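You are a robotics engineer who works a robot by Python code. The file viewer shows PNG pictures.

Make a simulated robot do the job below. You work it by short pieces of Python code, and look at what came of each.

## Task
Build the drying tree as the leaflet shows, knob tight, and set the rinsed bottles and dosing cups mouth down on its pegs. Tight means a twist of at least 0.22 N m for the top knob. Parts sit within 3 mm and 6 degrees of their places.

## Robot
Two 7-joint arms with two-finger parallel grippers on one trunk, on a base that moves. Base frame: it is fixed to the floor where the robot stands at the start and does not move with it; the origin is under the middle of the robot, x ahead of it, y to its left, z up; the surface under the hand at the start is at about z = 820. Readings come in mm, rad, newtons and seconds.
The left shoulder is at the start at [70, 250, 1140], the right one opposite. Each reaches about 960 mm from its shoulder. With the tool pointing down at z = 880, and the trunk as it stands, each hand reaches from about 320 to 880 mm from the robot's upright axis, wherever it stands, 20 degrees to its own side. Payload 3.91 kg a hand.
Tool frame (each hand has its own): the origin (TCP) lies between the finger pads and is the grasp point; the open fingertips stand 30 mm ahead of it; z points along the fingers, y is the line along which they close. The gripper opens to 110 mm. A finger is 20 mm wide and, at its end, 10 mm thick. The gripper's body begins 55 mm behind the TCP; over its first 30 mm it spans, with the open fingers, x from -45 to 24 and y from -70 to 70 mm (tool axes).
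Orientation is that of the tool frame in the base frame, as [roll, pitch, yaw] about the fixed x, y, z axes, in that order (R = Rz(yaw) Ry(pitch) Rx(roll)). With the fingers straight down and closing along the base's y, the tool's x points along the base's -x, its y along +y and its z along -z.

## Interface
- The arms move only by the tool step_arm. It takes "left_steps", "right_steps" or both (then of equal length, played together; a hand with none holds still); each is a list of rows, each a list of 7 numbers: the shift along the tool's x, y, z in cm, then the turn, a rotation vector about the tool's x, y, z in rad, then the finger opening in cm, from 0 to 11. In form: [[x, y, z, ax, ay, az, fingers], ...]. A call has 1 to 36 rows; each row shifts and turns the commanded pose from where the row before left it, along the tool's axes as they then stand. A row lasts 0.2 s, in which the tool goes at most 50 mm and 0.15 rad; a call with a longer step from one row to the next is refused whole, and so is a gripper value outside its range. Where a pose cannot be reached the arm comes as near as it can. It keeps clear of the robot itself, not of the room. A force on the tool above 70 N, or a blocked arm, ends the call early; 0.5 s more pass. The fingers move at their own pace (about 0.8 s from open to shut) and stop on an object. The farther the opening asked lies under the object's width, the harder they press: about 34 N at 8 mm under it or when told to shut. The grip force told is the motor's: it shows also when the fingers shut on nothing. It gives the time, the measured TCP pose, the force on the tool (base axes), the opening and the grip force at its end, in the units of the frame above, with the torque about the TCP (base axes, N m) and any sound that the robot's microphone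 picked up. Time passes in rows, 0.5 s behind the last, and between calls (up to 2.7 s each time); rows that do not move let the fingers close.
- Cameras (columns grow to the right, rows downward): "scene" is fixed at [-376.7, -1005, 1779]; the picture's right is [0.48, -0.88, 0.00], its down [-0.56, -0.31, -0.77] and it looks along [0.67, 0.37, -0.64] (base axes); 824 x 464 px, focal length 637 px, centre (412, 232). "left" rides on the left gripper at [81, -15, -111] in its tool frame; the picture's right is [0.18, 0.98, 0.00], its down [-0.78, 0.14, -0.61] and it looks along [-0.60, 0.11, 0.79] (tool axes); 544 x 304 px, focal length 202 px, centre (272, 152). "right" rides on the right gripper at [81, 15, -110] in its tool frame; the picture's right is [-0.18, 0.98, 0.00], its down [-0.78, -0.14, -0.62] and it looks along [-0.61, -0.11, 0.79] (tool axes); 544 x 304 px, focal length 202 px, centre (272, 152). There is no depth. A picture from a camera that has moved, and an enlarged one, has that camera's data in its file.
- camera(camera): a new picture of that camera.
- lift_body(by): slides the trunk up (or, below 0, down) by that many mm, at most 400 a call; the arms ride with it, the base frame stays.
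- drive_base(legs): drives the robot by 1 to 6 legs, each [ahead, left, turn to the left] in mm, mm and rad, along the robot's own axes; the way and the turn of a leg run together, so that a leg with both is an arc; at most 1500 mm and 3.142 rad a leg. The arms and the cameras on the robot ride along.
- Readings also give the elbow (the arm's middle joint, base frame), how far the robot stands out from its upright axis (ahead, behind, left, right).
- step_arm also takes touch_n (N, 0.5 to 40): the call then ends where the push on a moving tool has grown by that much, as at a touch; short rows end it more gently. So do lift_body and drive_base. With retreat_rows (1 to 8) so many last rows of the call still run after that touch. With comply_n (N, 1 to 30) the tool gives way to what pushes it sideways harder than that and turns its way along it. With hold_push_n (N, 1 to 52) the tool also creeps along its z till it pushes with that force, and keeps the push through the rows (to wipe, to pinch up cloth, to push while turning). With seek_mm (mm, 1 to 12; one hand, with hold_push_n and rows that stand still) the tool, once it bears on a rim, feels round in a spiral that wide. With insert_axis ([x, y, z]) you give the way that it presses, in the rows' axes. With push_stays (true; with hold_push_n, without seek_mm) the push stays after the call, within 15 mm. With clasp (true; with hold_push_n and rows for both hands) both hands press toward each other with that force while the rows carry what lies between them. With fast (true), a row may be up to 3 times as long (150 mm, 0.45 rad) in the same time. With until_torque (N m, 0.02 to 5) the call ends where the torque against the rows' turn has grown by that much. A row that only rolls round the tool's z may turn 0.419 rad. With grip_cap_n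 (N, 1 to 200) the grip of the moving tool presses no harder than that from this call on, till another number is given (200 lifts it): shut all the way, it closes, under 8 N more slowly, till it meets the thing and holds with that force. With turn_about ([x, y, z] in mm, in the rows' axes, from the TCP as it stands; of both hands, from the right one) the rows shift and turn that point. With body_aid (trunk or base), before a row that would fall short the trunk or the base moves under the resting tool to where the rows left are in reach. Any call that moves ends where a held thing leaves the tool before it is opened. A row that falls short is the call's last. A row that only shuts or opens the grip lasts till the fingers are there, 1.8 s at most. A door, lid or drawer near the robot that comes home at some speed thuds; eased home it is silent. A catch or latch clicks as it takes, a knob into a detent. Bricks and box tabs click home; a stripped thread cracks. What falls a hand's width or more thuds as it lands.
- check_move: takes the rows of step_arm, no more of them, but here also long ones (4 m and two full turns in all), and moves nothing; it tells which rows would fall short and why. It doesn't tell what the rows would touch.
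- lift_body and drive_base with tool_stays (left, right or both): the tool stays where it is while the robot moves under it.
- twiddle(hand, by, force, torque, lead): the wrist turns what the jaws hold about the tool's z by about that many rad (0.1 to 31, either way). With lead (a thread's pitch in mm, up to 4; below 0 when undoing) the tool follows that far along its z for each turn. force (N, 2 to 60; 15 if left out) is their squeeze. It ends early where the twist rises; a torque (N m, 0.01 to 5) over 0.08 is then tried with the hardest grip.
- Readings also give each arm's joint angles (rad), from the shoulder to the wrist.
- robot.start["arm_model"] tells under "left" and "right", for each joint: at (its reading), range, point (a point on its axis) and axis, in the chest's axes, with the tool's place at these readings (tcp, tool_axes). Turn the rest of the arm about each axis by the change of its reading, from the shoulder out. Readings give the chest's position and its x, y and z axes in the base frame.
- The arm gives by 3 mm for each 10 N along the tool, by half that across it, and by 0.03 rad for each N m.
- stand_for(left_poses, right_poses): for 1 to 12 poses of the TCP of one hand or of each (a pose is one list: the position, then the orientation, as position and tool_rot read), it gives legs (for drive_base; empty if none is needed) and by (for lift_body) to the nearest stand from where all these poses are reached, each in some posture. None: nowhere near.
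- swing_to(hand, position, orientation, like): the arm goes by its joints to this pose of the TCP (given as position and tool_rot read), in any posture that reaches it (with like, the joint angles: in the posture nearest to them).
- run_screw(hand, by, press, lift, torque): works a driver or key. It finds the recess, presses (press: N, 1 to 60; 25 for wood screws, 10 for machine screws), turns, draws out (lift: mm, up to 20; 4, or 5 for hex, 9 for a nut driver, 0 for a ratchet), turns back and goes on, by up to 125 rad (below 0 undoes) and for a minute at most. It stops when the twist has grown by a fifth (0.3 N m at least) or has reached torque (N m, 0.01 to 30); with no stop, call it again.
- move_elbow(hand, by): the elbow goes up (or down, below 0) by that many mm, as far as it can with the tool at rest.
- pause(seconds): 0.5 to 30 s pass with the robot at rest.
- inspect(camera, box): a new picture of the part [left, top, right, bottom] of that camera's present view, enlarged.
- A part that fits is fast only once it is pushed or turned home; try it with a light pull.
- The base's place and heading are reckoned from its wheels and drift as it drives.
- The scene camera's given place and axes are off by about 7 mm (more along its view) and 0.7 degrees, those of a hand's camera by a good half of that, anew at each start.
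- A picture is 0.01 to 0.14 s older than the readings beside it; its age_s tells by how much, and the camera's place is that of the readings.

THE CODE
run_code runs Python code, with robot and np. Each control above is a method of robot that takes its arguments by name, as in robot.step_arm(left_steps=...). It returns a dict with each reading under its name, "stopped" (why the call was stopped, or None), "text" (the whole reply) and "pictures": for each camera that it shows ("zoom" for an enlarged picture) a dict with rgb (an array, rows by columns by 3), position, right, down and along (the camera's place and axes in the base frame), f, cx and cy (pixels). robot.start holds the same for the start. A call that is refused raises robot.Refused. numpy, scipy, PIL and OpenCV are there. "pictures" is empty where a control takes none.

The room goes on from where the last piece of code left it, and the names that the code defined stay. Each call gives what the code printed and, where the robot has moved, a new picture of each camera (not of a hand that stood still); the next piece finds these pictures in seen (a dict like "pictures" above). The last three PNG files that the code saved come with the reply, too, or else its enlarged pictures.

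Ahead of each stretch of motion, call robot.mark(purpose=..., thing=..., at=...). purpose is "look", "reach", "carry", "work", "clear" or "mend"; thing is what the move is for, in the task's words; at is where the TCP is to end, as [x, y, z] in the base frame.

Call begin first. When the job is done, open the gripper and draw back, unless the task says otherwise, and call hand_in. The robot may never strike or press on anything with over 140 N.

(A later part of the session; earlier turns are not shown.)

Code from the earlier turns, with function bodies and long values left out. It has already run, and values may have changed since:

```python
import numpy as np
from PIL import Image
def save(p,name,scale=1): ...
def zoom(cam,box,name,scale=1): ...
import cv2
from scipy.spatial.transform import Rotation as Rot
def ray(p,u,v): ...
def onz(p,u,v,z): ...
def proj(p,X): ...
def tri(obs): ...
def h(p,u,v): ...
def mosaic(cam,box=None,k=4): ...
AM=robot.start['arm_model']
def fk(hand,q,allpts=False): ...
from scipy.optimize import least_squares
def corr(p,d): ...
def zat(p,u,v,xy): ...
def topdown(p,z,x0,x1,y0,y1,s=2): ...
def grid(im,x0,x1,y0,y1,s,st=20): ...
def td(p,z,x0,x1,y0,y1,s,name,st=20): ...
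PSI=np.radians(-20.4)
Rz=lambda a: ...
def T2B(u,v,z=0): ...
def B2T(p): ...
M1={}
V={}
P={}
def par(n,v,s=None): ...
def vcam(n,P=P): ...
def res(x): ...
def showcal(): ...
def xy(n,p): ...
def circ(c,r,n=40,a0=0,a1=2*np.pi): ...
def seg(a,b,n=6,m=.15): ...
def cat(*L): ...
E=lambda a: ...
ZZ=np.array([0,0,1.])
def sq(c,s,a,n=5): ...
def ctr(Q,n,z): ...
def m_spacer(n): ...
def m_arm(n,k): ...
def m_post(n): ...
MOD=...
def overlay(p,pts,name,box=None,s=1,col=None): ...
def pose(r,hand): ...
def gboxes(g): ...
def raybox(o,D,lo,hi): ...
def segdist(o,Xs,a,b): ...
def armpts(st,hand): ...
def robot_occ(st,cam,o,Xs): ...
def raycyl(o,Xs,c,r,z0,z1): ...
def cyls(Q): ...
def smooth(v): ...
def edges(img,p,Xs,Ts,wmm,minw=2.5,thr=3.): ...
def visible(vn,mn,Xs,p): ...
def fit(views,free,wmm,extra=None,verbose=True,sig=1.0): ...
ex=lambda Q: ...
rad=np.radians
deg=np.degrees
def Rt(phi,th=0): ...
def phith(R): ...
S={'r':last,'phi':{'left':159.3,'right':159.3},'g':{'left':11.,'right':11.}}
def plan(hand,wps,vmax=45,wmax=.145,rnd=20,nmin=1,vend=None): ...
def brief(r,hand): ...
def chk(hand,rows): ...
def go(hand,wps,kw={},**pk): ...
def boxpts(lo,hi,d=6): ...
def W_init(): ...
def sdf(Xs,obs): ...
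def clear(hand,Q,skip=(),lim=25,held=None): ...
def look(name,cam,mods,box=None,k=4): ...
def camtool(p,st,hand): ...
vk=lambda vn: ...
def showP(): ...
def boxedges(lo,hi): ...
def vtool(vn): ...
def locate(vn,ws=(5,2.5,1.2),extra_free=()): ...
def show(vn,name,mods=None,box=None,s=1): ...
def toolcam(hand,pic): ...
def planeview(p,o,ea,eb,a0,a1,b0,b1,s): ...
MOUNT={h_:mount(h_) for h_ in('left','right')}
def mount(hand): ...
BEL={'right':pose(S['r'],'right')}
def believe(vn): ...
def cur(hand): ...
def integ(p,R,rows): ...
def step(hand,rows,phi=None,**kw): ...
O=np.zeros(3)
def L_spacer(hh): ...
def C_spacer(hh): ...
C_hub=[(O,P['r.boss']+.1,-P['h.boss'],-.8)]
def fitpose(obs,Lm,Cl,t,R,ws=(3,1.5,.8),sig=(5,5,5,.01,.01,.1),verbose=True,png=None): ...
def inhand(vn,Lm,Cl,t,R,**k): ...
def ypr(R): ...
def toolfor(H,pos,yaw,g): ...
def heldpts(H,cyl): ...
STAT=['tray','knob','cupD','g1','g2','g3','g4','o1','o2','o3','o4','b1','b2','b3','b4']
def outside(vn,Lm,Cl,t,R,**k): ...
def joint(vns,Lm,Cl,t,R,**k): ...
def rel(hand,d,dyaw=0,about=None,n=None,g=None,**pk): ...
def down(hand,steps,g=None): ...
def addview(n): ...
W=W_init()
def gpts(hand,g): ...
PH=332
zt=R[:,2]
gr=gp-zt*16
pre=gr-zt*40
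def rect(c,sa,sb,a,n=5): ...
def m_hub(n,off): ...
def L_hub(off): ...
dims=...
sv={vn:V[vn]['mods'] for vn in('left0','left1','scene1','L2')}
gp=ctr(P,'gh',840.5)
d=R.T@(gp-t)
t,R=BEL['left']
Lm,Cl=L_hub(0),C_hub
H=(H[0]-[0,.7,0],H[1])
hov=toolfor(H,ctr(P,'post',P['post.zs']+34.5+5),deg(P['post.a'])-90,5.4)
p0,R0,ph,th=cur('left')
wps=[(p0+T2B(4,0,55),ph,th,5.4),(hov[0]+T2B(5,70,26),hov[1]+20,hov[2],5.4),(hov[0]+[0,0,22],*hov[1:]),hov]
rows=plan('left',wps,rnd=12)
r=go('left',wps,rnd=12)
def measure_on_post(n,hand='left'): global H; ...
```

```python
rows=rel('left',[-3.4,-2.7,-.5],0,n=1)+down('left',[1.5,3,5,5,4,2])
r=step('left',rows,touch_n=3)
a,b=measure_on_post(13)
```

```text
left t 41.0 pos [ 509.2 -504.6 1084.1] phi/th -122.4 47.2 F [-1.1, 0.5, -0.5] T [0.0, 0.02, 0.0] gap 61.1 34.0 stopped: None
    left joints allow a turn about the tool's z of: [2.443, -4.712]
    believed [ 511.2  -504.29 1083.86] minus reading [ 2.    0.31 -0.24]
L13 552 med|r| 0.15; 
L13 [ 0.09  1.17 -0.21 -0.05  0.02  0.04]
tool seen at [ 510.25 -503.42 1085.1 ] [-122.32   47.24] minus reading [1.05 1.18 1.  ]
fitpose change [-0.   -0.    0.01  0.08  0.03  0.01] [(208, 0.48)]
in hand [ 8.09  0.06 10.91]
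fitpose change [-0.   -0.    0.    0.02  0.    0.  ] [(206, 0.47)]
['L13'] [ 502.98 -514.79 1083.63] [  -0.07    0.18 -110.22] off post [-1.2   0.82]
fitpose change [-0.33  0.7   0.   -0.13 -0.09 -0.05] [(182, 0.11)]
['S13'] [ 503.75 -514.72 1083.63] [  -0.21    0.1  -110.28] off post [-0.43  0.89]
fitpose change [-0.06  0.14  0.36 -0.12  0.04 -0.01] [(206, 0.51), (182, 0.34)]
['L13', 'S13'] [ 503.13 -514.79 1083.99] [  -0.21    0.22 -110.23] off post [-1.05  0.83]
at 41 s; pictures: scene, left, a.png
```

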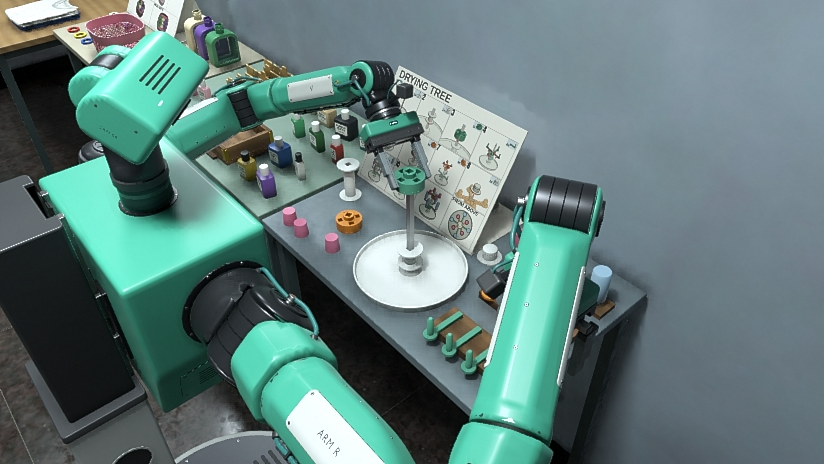

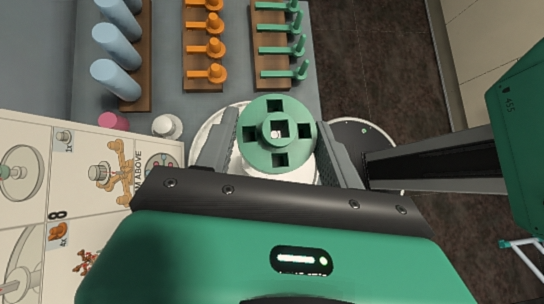

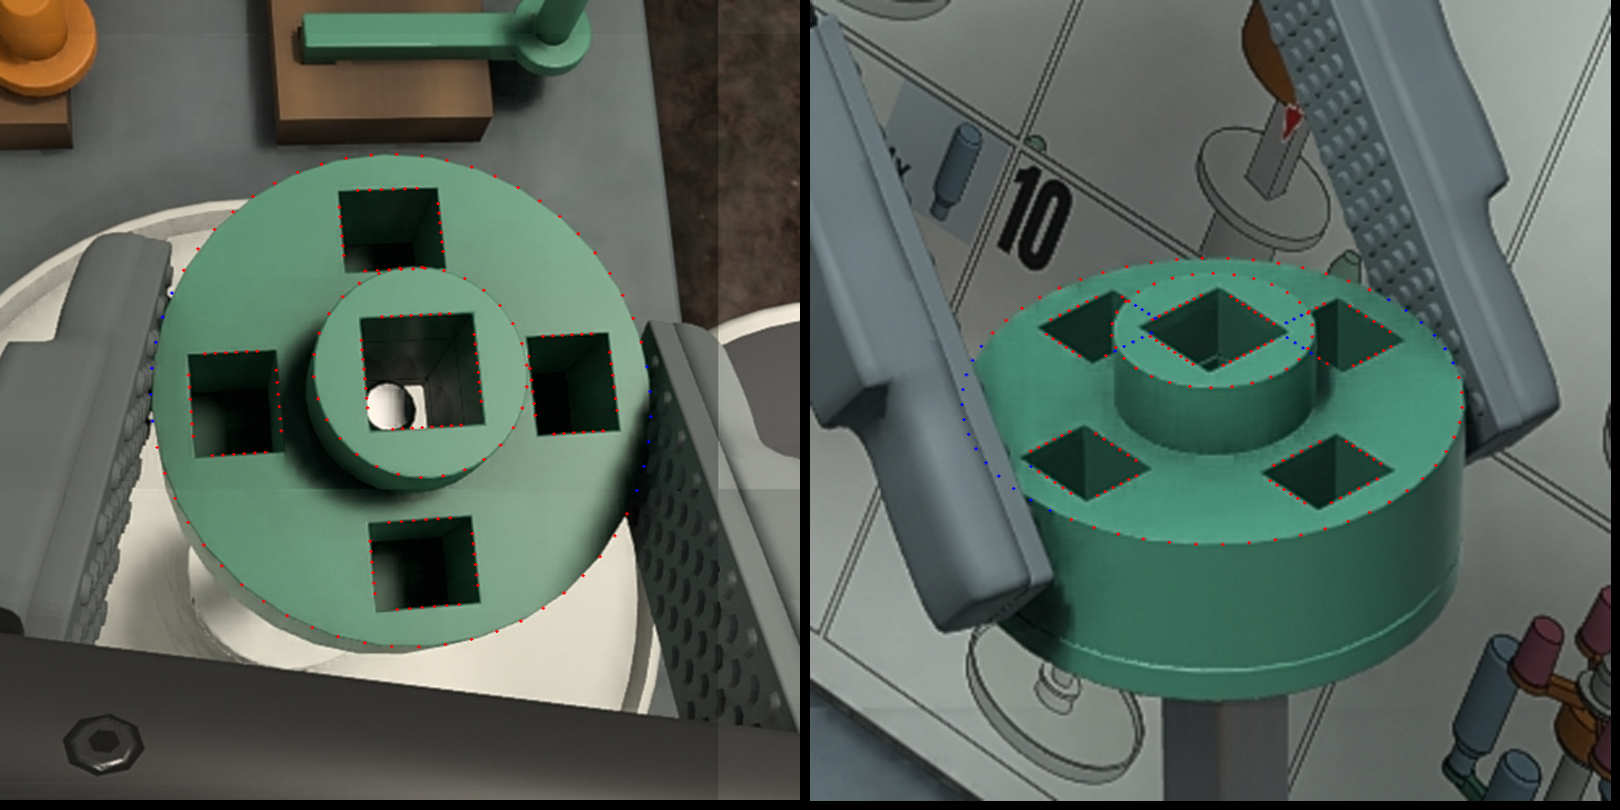

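```python
rows=rel('left',[1.05,-.8,-.3],0,n=1)+down('left',[1,1,1,1,1,2,3,5]+[10]*14+[3,1.5,1,1,1,1,1,1])
r=step('left',rows,touch_n=4)
a,b=measure_on_post(14)
```

```text
left t 48.7 pos [ 509.6 -505.5  945. ] phi/th -122.4 47.2 F [-0.9, 2.5, -1.2] T [-0.03, -0.04, -0.03] gap 61.1 33.6 stopped: stopped in row 23 (left hand): the force on the tool changed by as much as was asked; the commanded pose now lies on the row's line, as far along as the tool got
    left joints allow a turn about the tool's z of: [2.269, -4.887]
    stopped in row 23 (left hand): the force on the tool changed by as much as was asked; the commanded pose now lies on the row's line, as far along as the tool got
    believed [ 510.65 -504.32  946.  ] minus reading [1.05 1.18 1.  ]
L14 138 med|r| 0.20; 
L14 [-0.68  1.9  -1.2  -0.28  0.11  0.04]
tool seen at [ 511.51 -505.12  945.9 ] [-122.43   47.09] minus reading [1.91 0.38 0.9 ]
fitpose change [-0.04  0.11  0.22 -0.26  0.14 -0.04] [(162, 0.36)]
in hand [ 8.21 -0.03 10.7 ]
fitpose change [ 0.01 -0.    0.01 -0.    0.07 -0.01] [(138, 0.36)]
['L14'] [ 504.33 -516.49  944.64] [  -0.34    0.54 -110.39] off post [ 0.15 -0.87]
fitpose change [-0.19  0.03 -0.    0.07 -0.32  0.05] [(142, 0.08)]
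['S14'] [ 504.43 -516.31  944.63] [  -0.27    0.15 -110.33] off post [ 0.25 -0.69]
fitpose change [-0.07 -0.03  0.09  0.09 -0.23  0.03] [(138, 0.43), (142, 0.12)]
['L14', 'S14'] [ 504.34 -516.4   944.71] [  -0.25    0.24 -110.35] off post [ 0.16 -0.78]
at 49 s; pictures: scene, left, a.png
```

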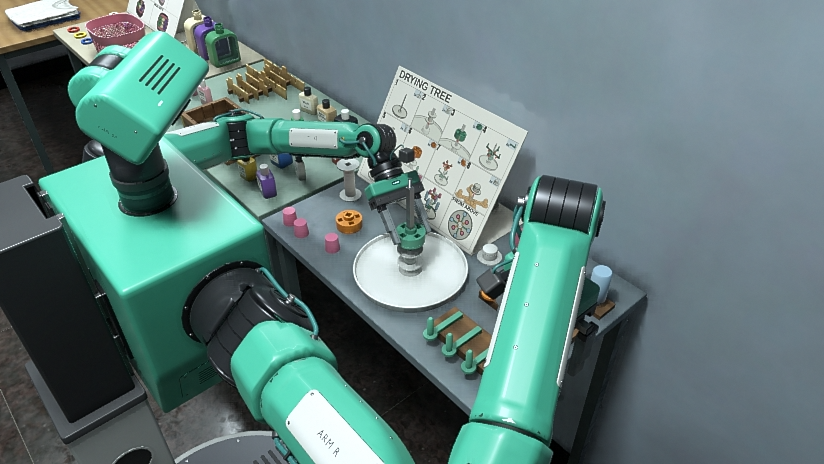

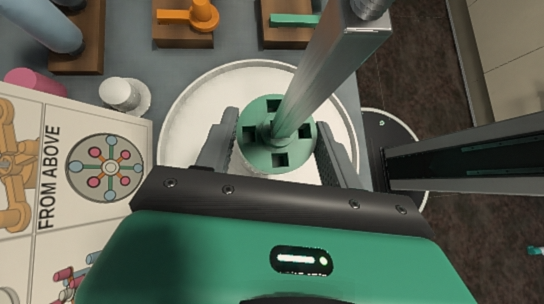

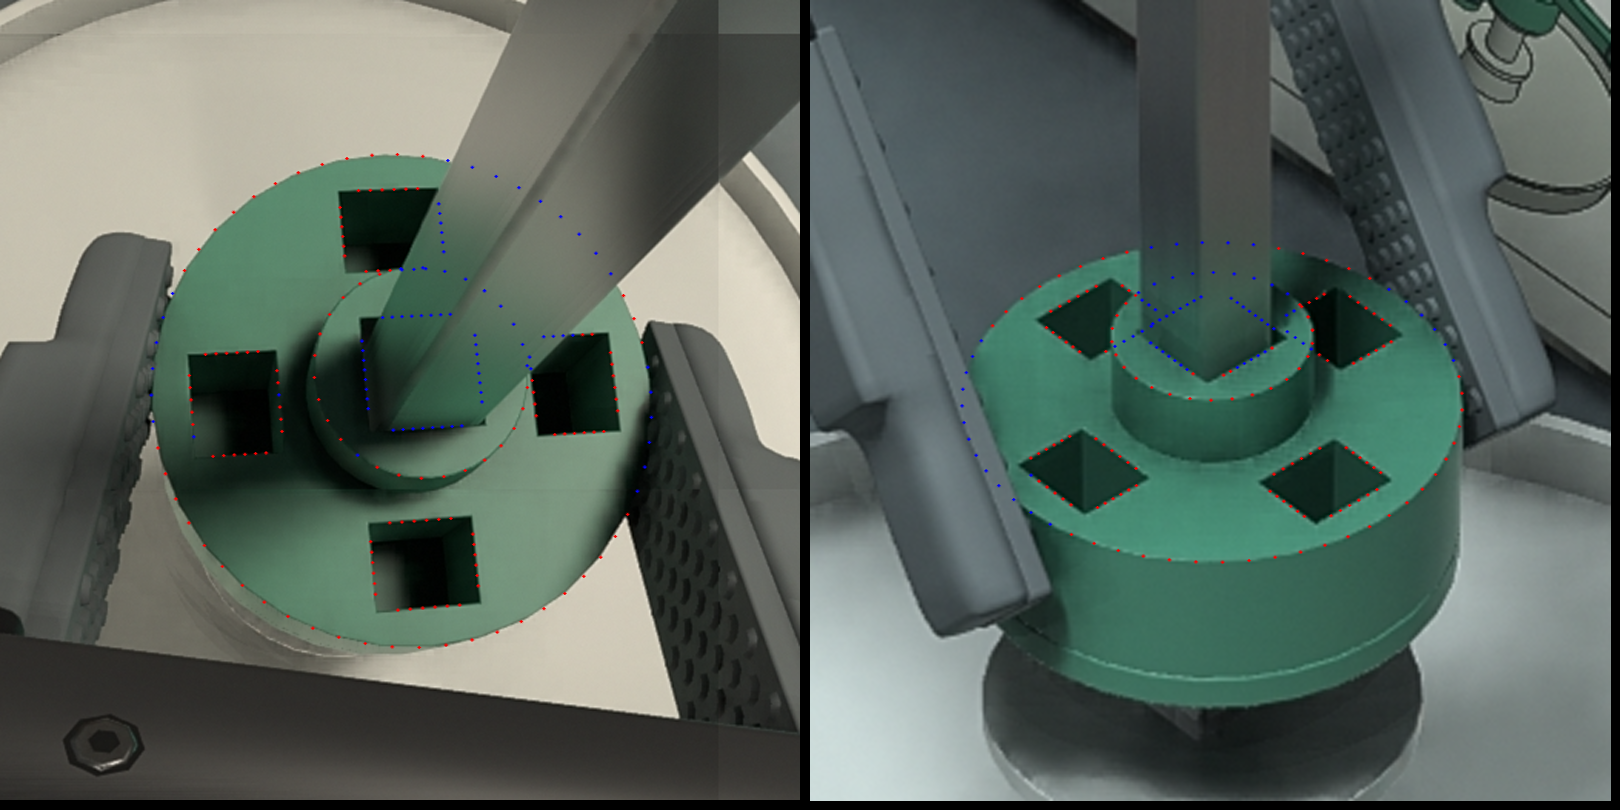

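```python
rows=rel('left',[-.1,.8,-1],0,n=1)+down('left',[4,5,5,4,2,1,1,1,1,1,1])
r=step('left',rows,touch_n=5)
a,b=measure_on_post(15)
```

```text
left t 51.6 pos [ 510.  -505.8  921.2] phi/th -122.3 47.2 F [0.7, 0.0, -0.1] T [0.02, -0.01, -0.02] gap 61.1 32.9 stopped: stopped in row 12 (left hand): the force on the tool changed by as much as was asked; the commanded pose now lies on the row's line, as far along as the tool got
    left joints allow a turn about the tool's z of: [2.269, -5.061]
    stopped in row 12 (left hand): the force on the tool changed by as much as was asked; the commanded pose now lies on the row's line, as far along as the tool got
    believed [ 511.91 -505.42  922.1 ] minus reading [1.91 0.38 0.9 ]
L15 90 med|r| 0.19; 
L15 [-1.51  0.13 -1.43 -0.14  0.11  0.01]
tool seen at [ 511.02 -505.04  922.2 ] [-122.36   47.1 ] minus reading [1.02 0.76 1.  ]
fitpose change [ 0.02  0.03 -0.02 -0.1   0.05 -0.01] [(163, 0.33)]
in hand [ 8.2  -0.06 10.72]
fitpose change [ 0.01 -0.02  0.02  0.07  0.05  0.  ] [(138, 0.37)]
['L15'] [ 503.86 -516.42  920.92] [  -0.35    0.56 -110.32] off post [-0.32 -0.81]
fitpose change [-0.25  0.03 -0.    0.08 -0.41  0.14] [(142, 0.09)]
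['S15'] [ 503.99 -516.19  920.91] [  -0.35    0.1  -110.18] off post [-0.19 -0.58]
fitpose change [-0.11 -0.05  0.12  0.19 -0.34  0.06] [(138, 0.43), (145, 0.13)]
['L15', 'S15'] [ 503.87 -516.3   921.02] [  -0.24    0.16 -110.26] off post [-0.31 -0.69]
at 52 s; pictures: scene, left, a.png
```

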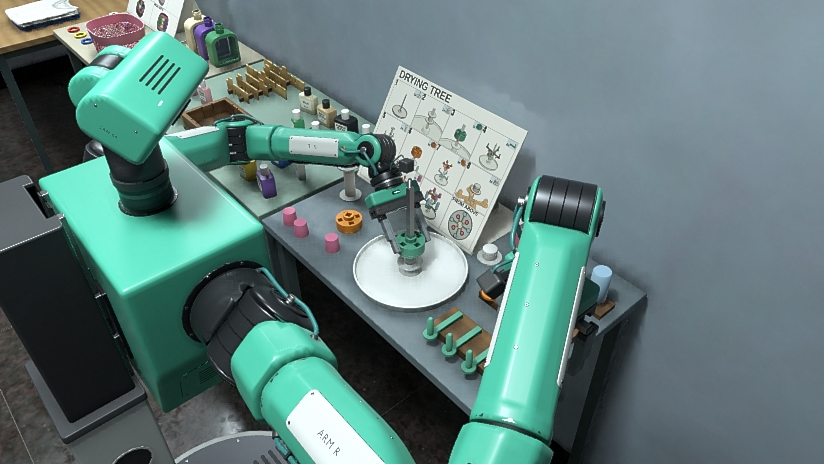

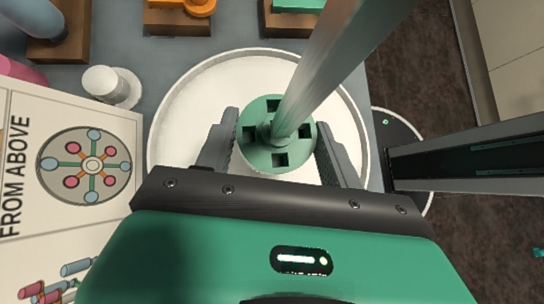

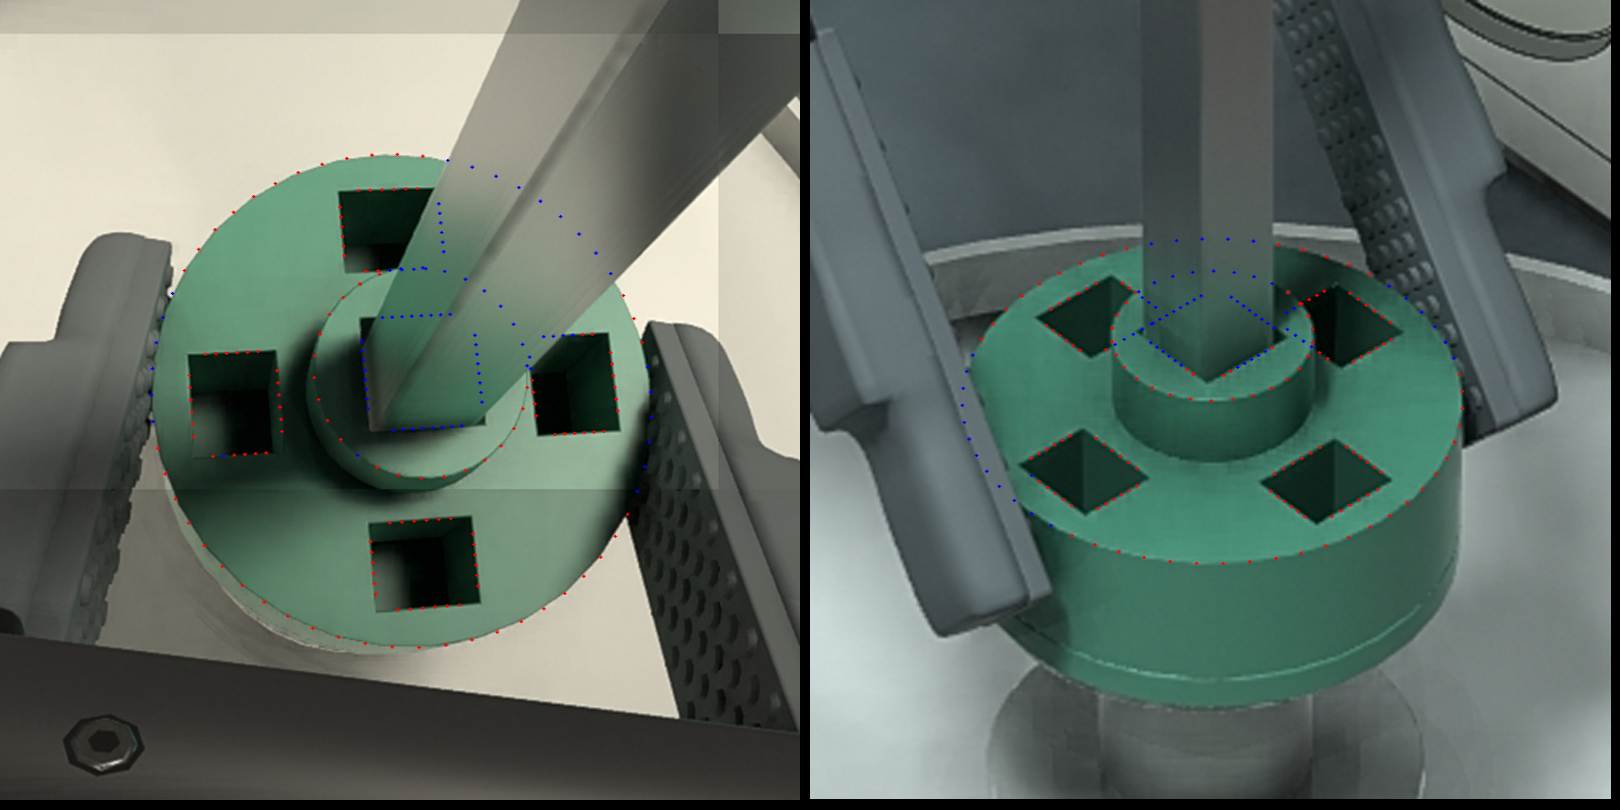

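```python
PC=ctr(P,'post',0);W['hub']=[(PC,31,886,911),(PC,12.5,886,921)]
p0,R0,ph,th=cur('left')
obsL=PC+185*E(PSI+rad(120))+[0,0,950];PHo=deg(PSI)+120+180
wps=[(p0-R0[:,2]*55+[0,0,-5],ph+2,th+4,8.2),(obsL,PHo,70,8.2)]
rows=plan('left',wps,rnd=12);print(len(rows),chk('left',[[0,0,0,0,0,0,8]]+rows));clear('left',plan.Q[1:],lim=30)
t,B=mount('left');q=dict(M1['left']);R=Rt(PHo,70);q['position']=obsL+R@t;q['right'],q['down'],q['along']=(R@B).T;q['f']=202.5;q['cx']=272;q['cy']=152
print('hub in left view',proj(q,np.array([PC+[0,0,911],PC+[0,0,950]])))
def longrows(hand,wl):
    p,R,ph,th=cur(hand);K=[[*p,ph,th]]+[[*w[0],w[1],w[2]] for w in wl];Q=[K[0]]
    for a_,b_ in zip(K[:-1],K[1:]):
        n=int(abs(b_[3]-a_[3])//60)+1;Q+=[list(np.array(a_)+(np.array(b_)-a_)*k/n) for k in range(1,n+1)]
    Q=np.array(Q);Rs=[Rt(q[3],q[4]) for q in Q]
    return [[float(x) for x in(*(Rs[k].T@(Q[k+1,:3]-Q[k,:3])/10),*Rot.from_matrix(Rs[k].T@Rs[k+1]).as_rotvec(),3)] for k in range(len(Q)-1)]
BEL['right']=(pose(S['r'],'right')[0],Rt(159.3,0))
for i,PHs in zip('4321',(159.7,69.7,-20.3,-110.3)):
    g=ctr(P,'g'+i,868)+E(P['g'+i+'.a'])*35.6;tg=PC+63*E(rad(PHs))+[0,0,943]
    print(i,PHs,chk('right',longrows('right',[(g+[0,0,80],159.2,0),(g,159.2,0),(g+[0,0,150],159.2,0),(PC+T2B(0,-150,1030),(159.2+PHs)/2,0),(tg+[0,0,90],PHs,0),(tg,PHs,0)])))
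```

```text
9 every row is in reach
clearance {('fing', 'sp'): (22.8, 0.0), ('fing', 'post'): (23.7, 0.0), ('fing', 'hub'): (3.0, 0.0)}
hub in left view [[277.85  47.57]
 [284.34  15.97]]
4 159.7 right hand would fall short: row 5, 6 (row 5: joint 1, 2 at its end (1 is at the shoulder); short by 77.0 mm and 0.0 rad; another posture of the arm reaches the last pose; with body_aid the robot looks for a place from which the rows are in reach)
3 69.7 right hand would fall short: row 5, 6 (row 5: joint 1, 2 at its end (1 is at the shoulder); short by 146.0 mm and 0.541 rad; the last pose is in reach with the trunk moved by -50.0 mm; with body_aid the robot looks for a place from which the rows are in reach)
2 -20.3 right hand would fall short: row 6, 7, 8 (row 6: joint 1, 2 at its end (1 is at the shoulder); short by 19.0 mm and 0.157 rad; another posture of the arm reaches the last pose; with body_aid the robot looks for a place from which the rows are in reach)
1 -110.3 right hand would fall short: row 9, 10 (row 9: joint 1, 2 at its end (1 is at the shoulder); short by 19.0 mm and 0.454 rad; another posture of the arm reaches the last pose; with body_aid the robot looks for a place from which the rows are in reach)
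at 52 s; pictures: scene
```

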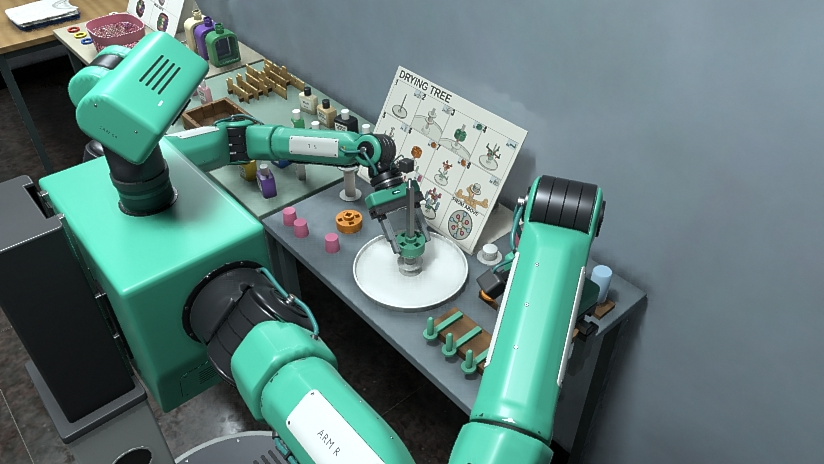

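```python
def tochest(p,R,st=None):
    st=st or S['r'];Rc=np.array(st['chest axes']).T;return Rc.T@(np.asarray(p)-st['chest position']),Rc.T@R
def ik(hand,p,R,q0,elb=None):
    pc,Rc=tochest(p,R);lo,hi=np.array(AM[hand]['range']).T
    def res(q):
        T,Rq,Pj,A=fk(hand,q,True)
        return np.r_[T-pc,300*Rot.from_matrix(Rc.T@Rq).as_rotvec(),[] if elb is None else [.05*(Pj[3][2]+S['r']['chest position'][2]-elb)],.2*(q-q0)]
    f=least_squares(res,np.clip(q0,lo+1e-3,hi-1e-3),bounds=(lo,hi));return f.x,np.abs(f.fun[:6]).max()
q0=np.array(S['r']['right_joint angles']);g4=ctr(P,'g4',868)+E(P['g4.a'])*35.6
tgt=g4+[0,0,110]
Rc=np.array(S['r']['chest axes']).T
for elb in(1080,1120,1160,1200):
    q,e=ik('right',tgt,Rt(159.2),np.array([1.5,1.2,1.3,2.1,-1.5,1.6,-2.4]),elb);print(elb,q,round(e,2))
    tr=[fk('right',q0+(q-q0)*s) for s in np.linspace(0,1,6)];print('   ',[(np.round(Rc@T+S['r']['chest position']).tolist(),round(deg(np.arccos(-Rq[2,2])))) for T,Rq in tr])
for PHs in(159.7,69.7,-20.3,-110.3):
  for z in(943,1040):
    tg=PC+63*E(rad(PHs))+[0,0,z];q,e=ik('right',tg,Rt(PHs),np.array([1.7,.8,1.3,1.8,-1.5,1.6,-rad(PHs-50)]),1200);print(PHs,z,q,round(e,2))
```

```text
1080 [ 1.08  1.23 -0.91  2.15 -1.6   1.82 -2.28] 0.0
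code40:15: RuntimeWarning: invalid value encountered in arccos
  tr=[fk('right',q0+(q-q0)*s) for s in np.linspace(0,1,6)];print('   ',[(np.round(Rc@T+S['r']['chest position']).tolist(),round(deg(np.arccos(-Rq[2,2])))) for T,Rq in tr])
Traceback (most recent call last):
  File "code40", line 15, in <module>
    tr=[fk('right',q0+(q-q0)*s) for s in np.linspace(0,1,6)];print('   ',[(np.round(Rc@T+S['r']['chest position']).tolist(),round(deg(np.arccos(-Rq[2,2])))) for T,Rq in tr])
                                                                                                                            ~~~~~^^^^^^^^^^^^^^^^^^^^^^^^^^
ValueError: cannot convert float NaN to integer
at 52 s; pictures: none, as the robot has not moved
```

```python
for elb in(1080,1120,1160,1200):
    q,e=ik('right',tgt,Rt(159.2),np.array([1.5,1.2,-1.3,2.1,-1.5,1.6,-2.4]),elb);print(elb,q,round(e,2))
    tr=[fk('right',q0+(q-q0)*s) for s in np.linspace(0,1,6)];print('   ',[(np.round(Rc@T+S['r']['chest position']).tolist(),round(deg(np.arccos(min(1,-Rq[2,2]))))) for T,Rq in tr])
for PHs in(159.7,69.7,-20.3,-110.3):
  for z in(943,1040):
    tg=PC+63*E(rad(PHs))+[0,0,z];q,e=ik('right',tg,Rt(PHs),np.array([1.7,.8,-1.3,1.8,-1.5,1.6,-rad(PHs-50)]),1200);print(PHs,z,q,round(e,2))
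```

```text
1080 [ 1.08  1.23 -0.91  2.15 -1.6   1.82 -2.28] 0.0
    [([173.0, -880.0, 1163.0], 0), ([197.0, -883.0, 1118.0], 2), ([226.0, -876.0, 1076.0], 3), ([258.0, -859.0, 1038.0], 3), ([291.0, -834.0, 1006.0], 2), ([323.0, -802.0, 978.0], 0)]
1120 [ 1.38  1.28 -1.27  2.15 -1.55  1.7  -2.28] 0.0
    [([173.0, -880.0, 1163.0], 0), ([197.0, -883.0, 1116.0], 3), ([227.0, -874.0, 1073.0], 4), ([261.0, -855.0, 1035.0], 4), ([294.0, -830.0, 1004.0], 3), ([323.0, -802.0, 978.0], 0)]
1160 [ 1.75  1.29 -1.68  2.15 -1.5   1.59 -2.28] 0.0
    [([173.0, -880.0, 1163.0], 0), ([198.0, -882.0, 1112.0], 4), ([232.0, -869.0, 1067.0], 7), ([268.0, -846.0, 1030.0], 7), ([300.0, -822.0, 1001.0], 4), ([323.0, -802.0, 978.0], 0)]
1200 [ 2.09  1.26 -2.07  2.15 -1.45  1.48 -2.29] 0.0
    [([173.0, -880.0, 1163.0], 0), ([202.0, -879.0, 1107.0], 6), ([242.0, -860.0, 1060.0], 9), ([281.0, -832.0, 1025.0], 9), ([310.0, -808.0, 998.0], 6), ([323.0, -802.0, 978.0], 0)]
159.7 943 [ 1.74  0.42 -1.77  2.01 -1.48  1.39 -1.58] 0.0
159.7 1040 [ 1.73  0.43 -1.49  1.98 -1.38  1.65 -1.59] 0.0
69.7 943 [ 1.74  0.24 -1.77  1.72 -1.43  1.39 -0.13] 0.0
69.7 1040 [ 1.72  0.25 -1.51  1.69 -1.41  1.65 -0.13] 0.0
-20.3 943 [ 1.74  0.35 -1.81  1.62 -1.41  1.38  1.23] 0.0
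-20.3 1040 [ 1.73  0.36 -1.54  1.59 -1.42  1.65  1.23] 0.0
-110.3 943 [ 1.76  0.55 -1.81  1.9  -1.46  1.39  2.89] 0.0
-110.3 1040 [ 1.74  0.56 -1.54  1.87 -1.39  1.65  2.89] 0.0
at 52 s; pictures: none, as the robot has not moved
```

```python
p0,R0,ph,th=cur('left')
robot.mark(purpose='clear',thing='green hub',at=list(obsL))
step('left',[[0,0,0,0,0,0,8.2]])
wps=[(p0-R0[:,2]*55+[0,0,-5],ph+2,th+4,8.2),(obsL,PHo,70,8.2)]
r=go('left',wps,rnd=12,vmax=35);print(r['left_joint angles'])
robot.mark(purpose='reach',thing='green arm',at=list(g4))
tgt=g4+[0,0,85]
q,e=ik('right',tgt,Rt(159.2),np.array([1.5,1.2,-1.3,2.1,-1.5,1.6,-2.4]),1135)
r=robot.swing_to(hand='right',position=[float(x) for x in tgt],orientation=[float(x) for x in Rot.from_matrix(Rt(159.2)).as_euler('xyz')],like=[float(x) for x in q]);S['r']=r;brief(r,'right');print(r['right_joint angles'],r['right_elbow'],r['chest position'],tgt)
BEL['right']=(tgt.copy(),Rt(159.2))
look('R16','right',STAT,[60,0,500,200]);locate('R16');believe('R16');show('R16','a.png')
xy('gh',PC);par('gh.z',921,1);par('gh.a',rad(-20.3),.1);MOD['gh']=m_hub('gh',0)
look('L16','left',STAT+['gh','post'],[60,0,500,200]);locate('L16');believe('L16');show('L16','b.png');
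```

```text
left t 52.2 pos [ 509.9 -506.2  921.3] phi/th -122.3 47.2 F [-0.2, 0.0, -1.0] T [0.02, -0.04, 0.0] gap 82.1 0.1 stopped: None
    left joints allow a turn about the tool's z of: [2.269, -5.061]
    believed [ 511.02 -505.04  922.2 ] minus reading [1.12 1.16 0.9 ]
left t 55.1 pos [ 471.8 -335.4  947. ] phi/th -80.2 70.1 F [-0.1, -0.3, -0.1] T [-0.01, -0.01, 0.03] gap 82.1 0.0 stopped: None
    left joints allow a turn about the tool's z of: [3.84, -3.665]
    believed [ 473.33 -333.21  950.  ] minus reading [1.53 2.19 3.  ]
[0.532, 1.175, -0.902, 2.459, -2.269, 0.421, 0.25]
right t 58.4 pos [ 322.8 -802.5  952.7] phi/th 159.1 -0.2 F [-0.5, -0.3, -0.2] T [0.02, 0.01, 0.01] gap 109.5 0.0 stopped: None
[1.407, 1.292, -1.381, 2.164, -1.593, 1.62, -2.271] [-12.5, -964.9, 1123.5] [27.4, -306.2, 1141.5] [ 323.12 -802.51  953.  ]
R16 289 med|r| 0.27; 
R16 [-0.94  0.31 -1.38  0.07  0.06  0.04]
tool seen at [ 322.48 -801.82  952.81] [159.1   -0.04] minus reading [-0.32  0.68  0.11]
L16 573 med|r| 0.38; 
L16 [-1.28  0.44 -1.72 -0.1   0.09  0.02]
tool seen at [ 472.92 -332.09  947.14] [-80.35  70.11] minus reading [0.62 2.91 0.24]
at 58 s; pictures: scene, right, left, a.png, b.png
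```

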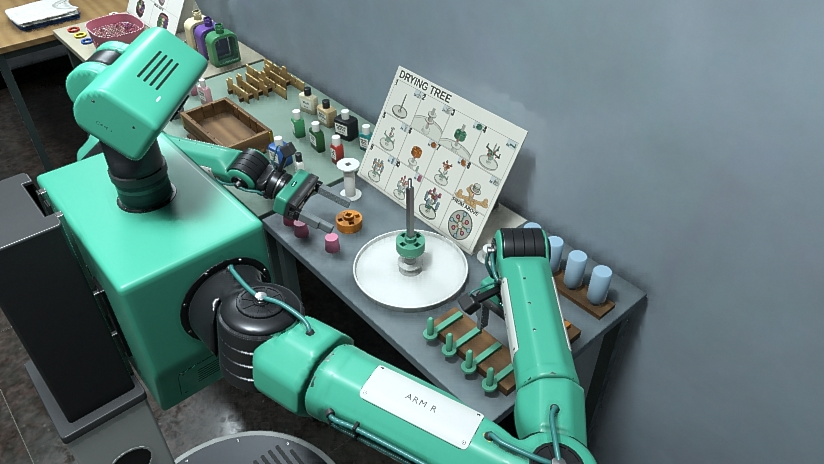

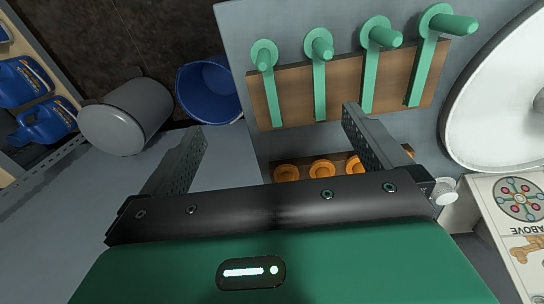

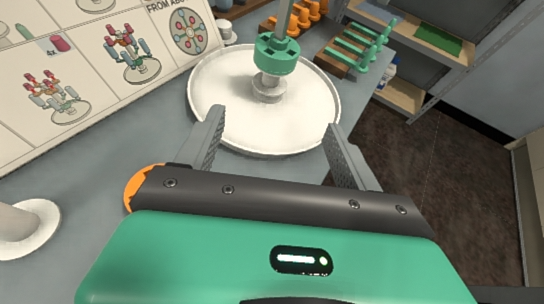

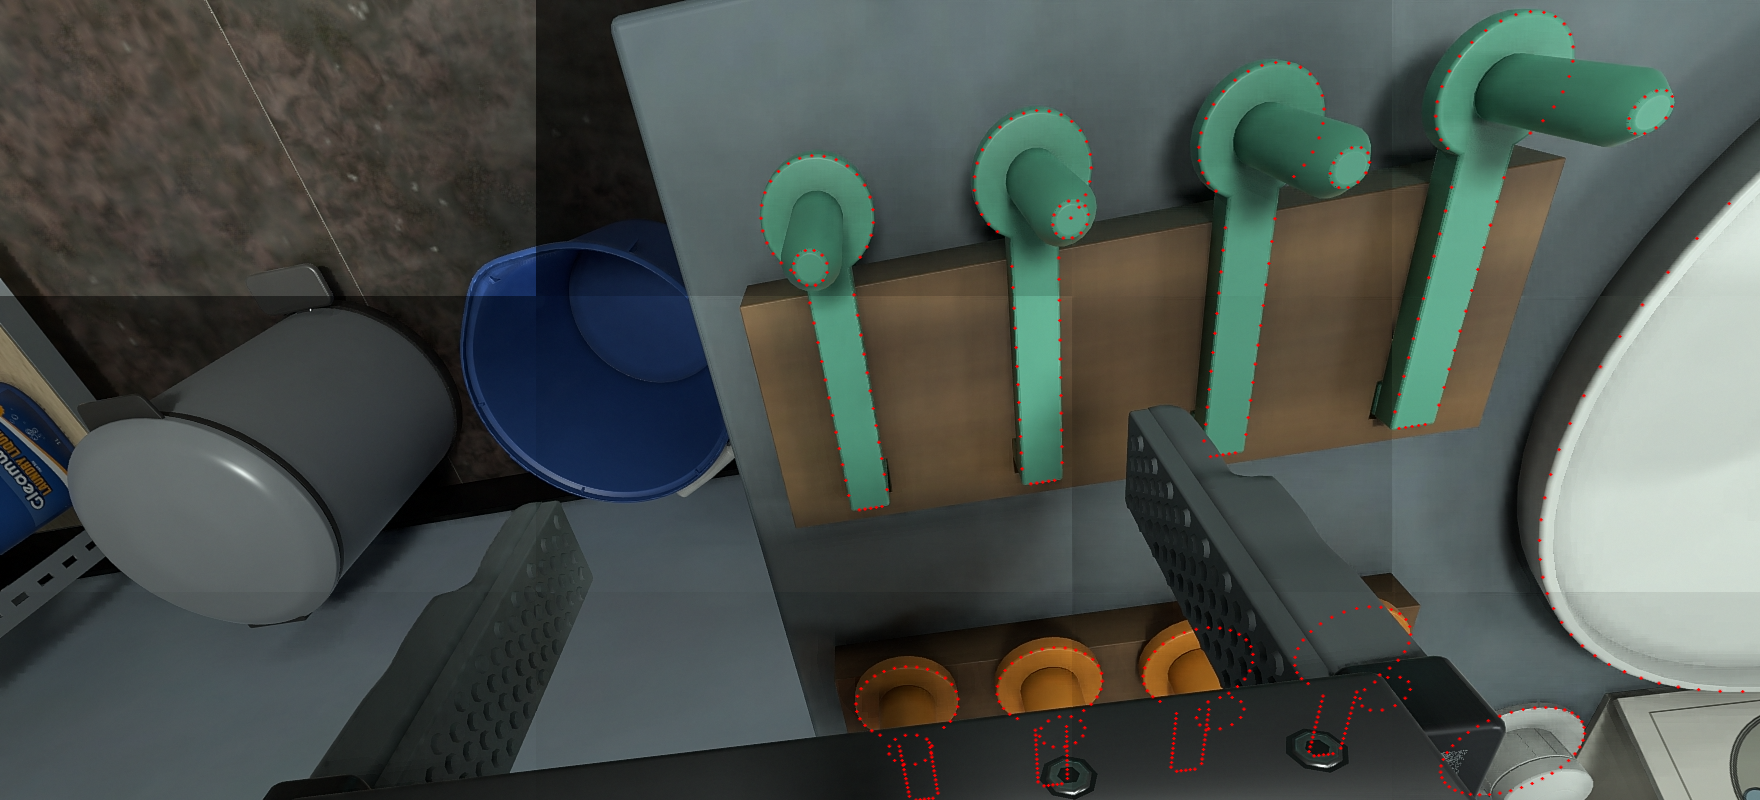

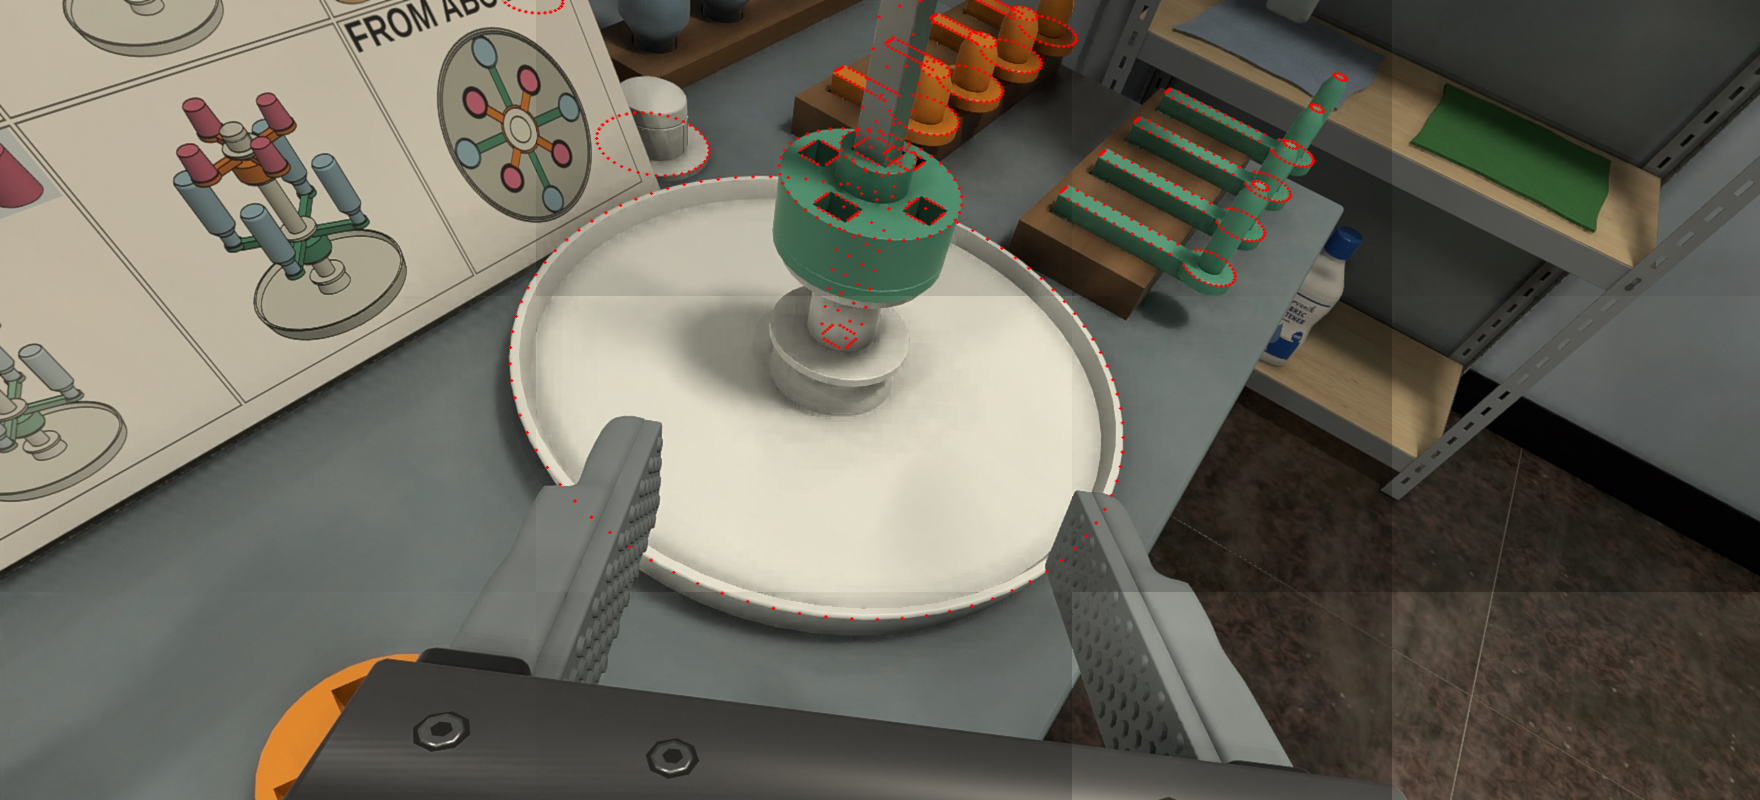

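```python
GX=35.6
def grasp_pose(n,gx,z): return ctr(P,n,z)+E(P[n+'.a'])*gx
g4=grasp_pose('g4',GX,868.2);S['g']['right']=3.0;S['phi']['right']=159.2
r=go('right',[(g4,159.25,0,3.0)],vmax=20)
look('R17','right',STAT,[60,0,500,200]);locate('R17');believe('R17');t,R=BEL['right'];print('grip point in tool',R.T@(g4-t));show('R17','a.png')
look('S17','scene',['gh','post','tray'],[345,160,475,320],6)
V['L16']['mods']=[m for m in STAT if m not in('cupD','knob')]+['gh']
for w in(1.5,.8): fit(['L16','S17'],['gh.x','gh.y','gh.z','gh.a','tray.x','tray.y','post.x','post.y']+vk('L16'),w,lambda Q:[(Q['post.x']-Q['tray.x'])/.3,(Q['post.y']-Q['tray.y'])/.3])
print({k:round(float(P[k])*(57.3 if k.endswith('.a') else 1),2) for k in['gh.x','gh.y','gh.z','gh.a','tray.x','tray.y','post.x','post.y']})
```

```text
right t 59.9 pos [ 322.5 -803.3  870.1] phi/th 159.1 -0.2 F [0.4, -1.5, 5.1] T [-0.05, 0.04, -0.02] gap 29.9 0.0 stopped: None
    right joints allow a turn about the tool's z of: [5.236, -0.698]
    believed [ 323.12 -802.51  868.2 ] minus reading [ 0.62  0.79 -1.9 ]
R17 181 med|r| 0.57; 
R17 [-1.46  0.71 -0.25 -0.02 -0.05  0.01]
tool seen at [ 322.68 -802.11  870.48] [159.14  -0.04] minus reading [0.18 1.19 0.38]
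grip point in tool [-0.55 -0.21  2.28]
L16 532 med|r| 0.34; S17 288 med|r| 0.20; 
L16 533 med|r| 0.34; S17 287 med|r| 0.18; 
{'gh.x': 503.93, 'gh.y': -515.97, 'gh.z': 920.68, 'gh.a': -20.29, 'tray.x': 504.01, 'tray.y': -515.51, 'post.x': 504.18, 'post.y': -515.6}
at 60 s; pictures: scene, right, a.png
```

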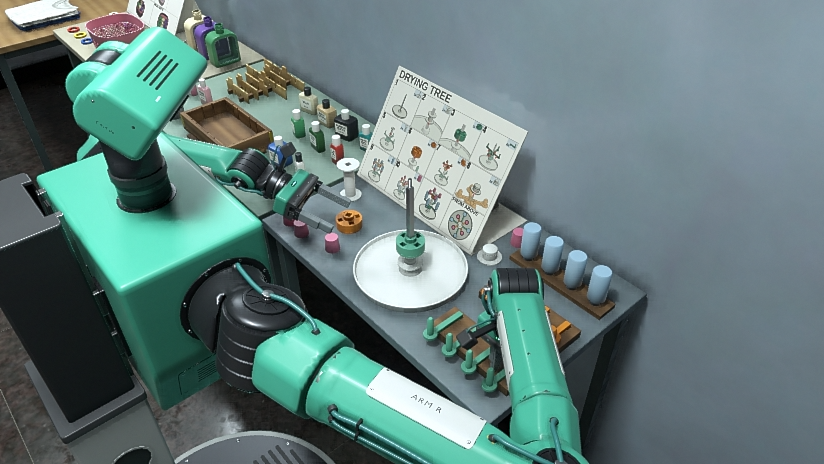

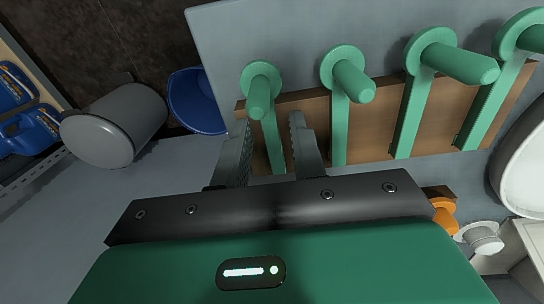

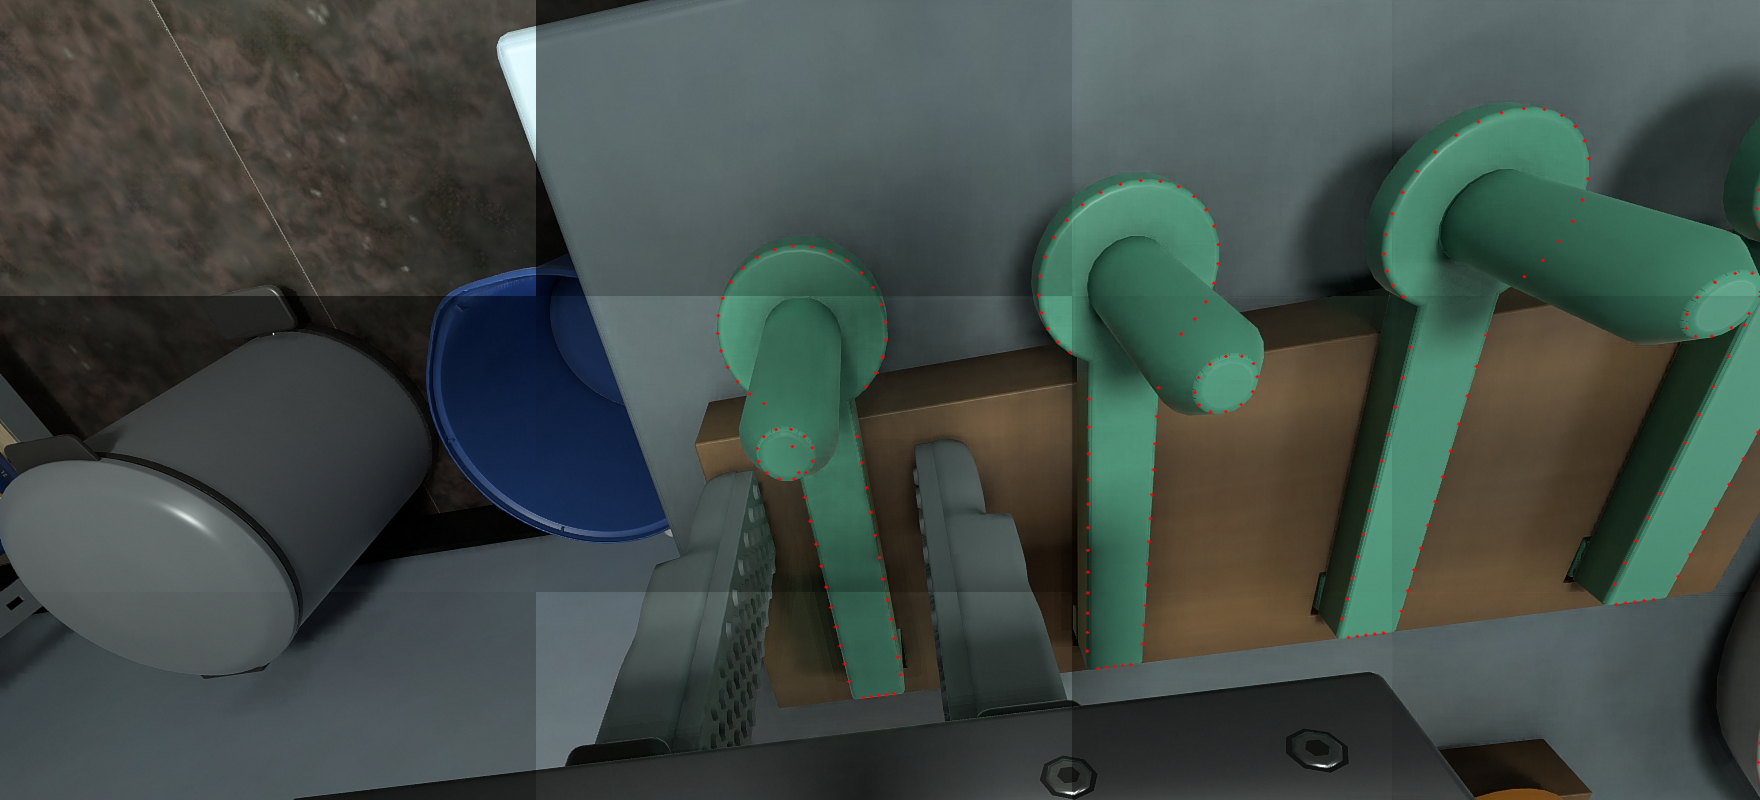

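```python
print('rack corner near right',tri([(vcam('R17'),696,443),(vcam('R16'),742,309),(vcam('scene0'),1029,1357)]))
print('rack corner far right',tri([(vcam('R17'),778,707),(vcam('R16'),795,527),(vcam('scene0'),1135,1277)]))
p=vcam('R17');a=P['g2.a'];o=ctr(P,'g2',0)-E(a+np.pi/2)*6
im=planeview(p,o,E(a),(0,0,-1),0,95,-852,-825,14)
for z in range(826,852,2): cv2.line(im,(0,(852-z)*14),(20,(852-z)*14),(255,255,0));cv2.putText(im,str(z),(24,(852-z)*14+4),0,.4,(255,255,0))
for s in range(10,95,5): cv2.putText(im,str(s),(s*14-6,12),0,.4,(255,255,0))
Image.fromarray(im).save('a.png')
zoom('left',[320,10,400,80],'b.png',2.5);zoom('scene',[425,320,505,400],'c.png',2);
```

```text
rack corner near right (array([ 299.47, -820.29,  838.24]), [0.55, 0.19, 0.37])
rack corner far right (array([ 365.65, -846.42,  836.58]), [0.36, 0.1, 0.43])
at 60 s; pictures: a.png, b.png, c.png
```

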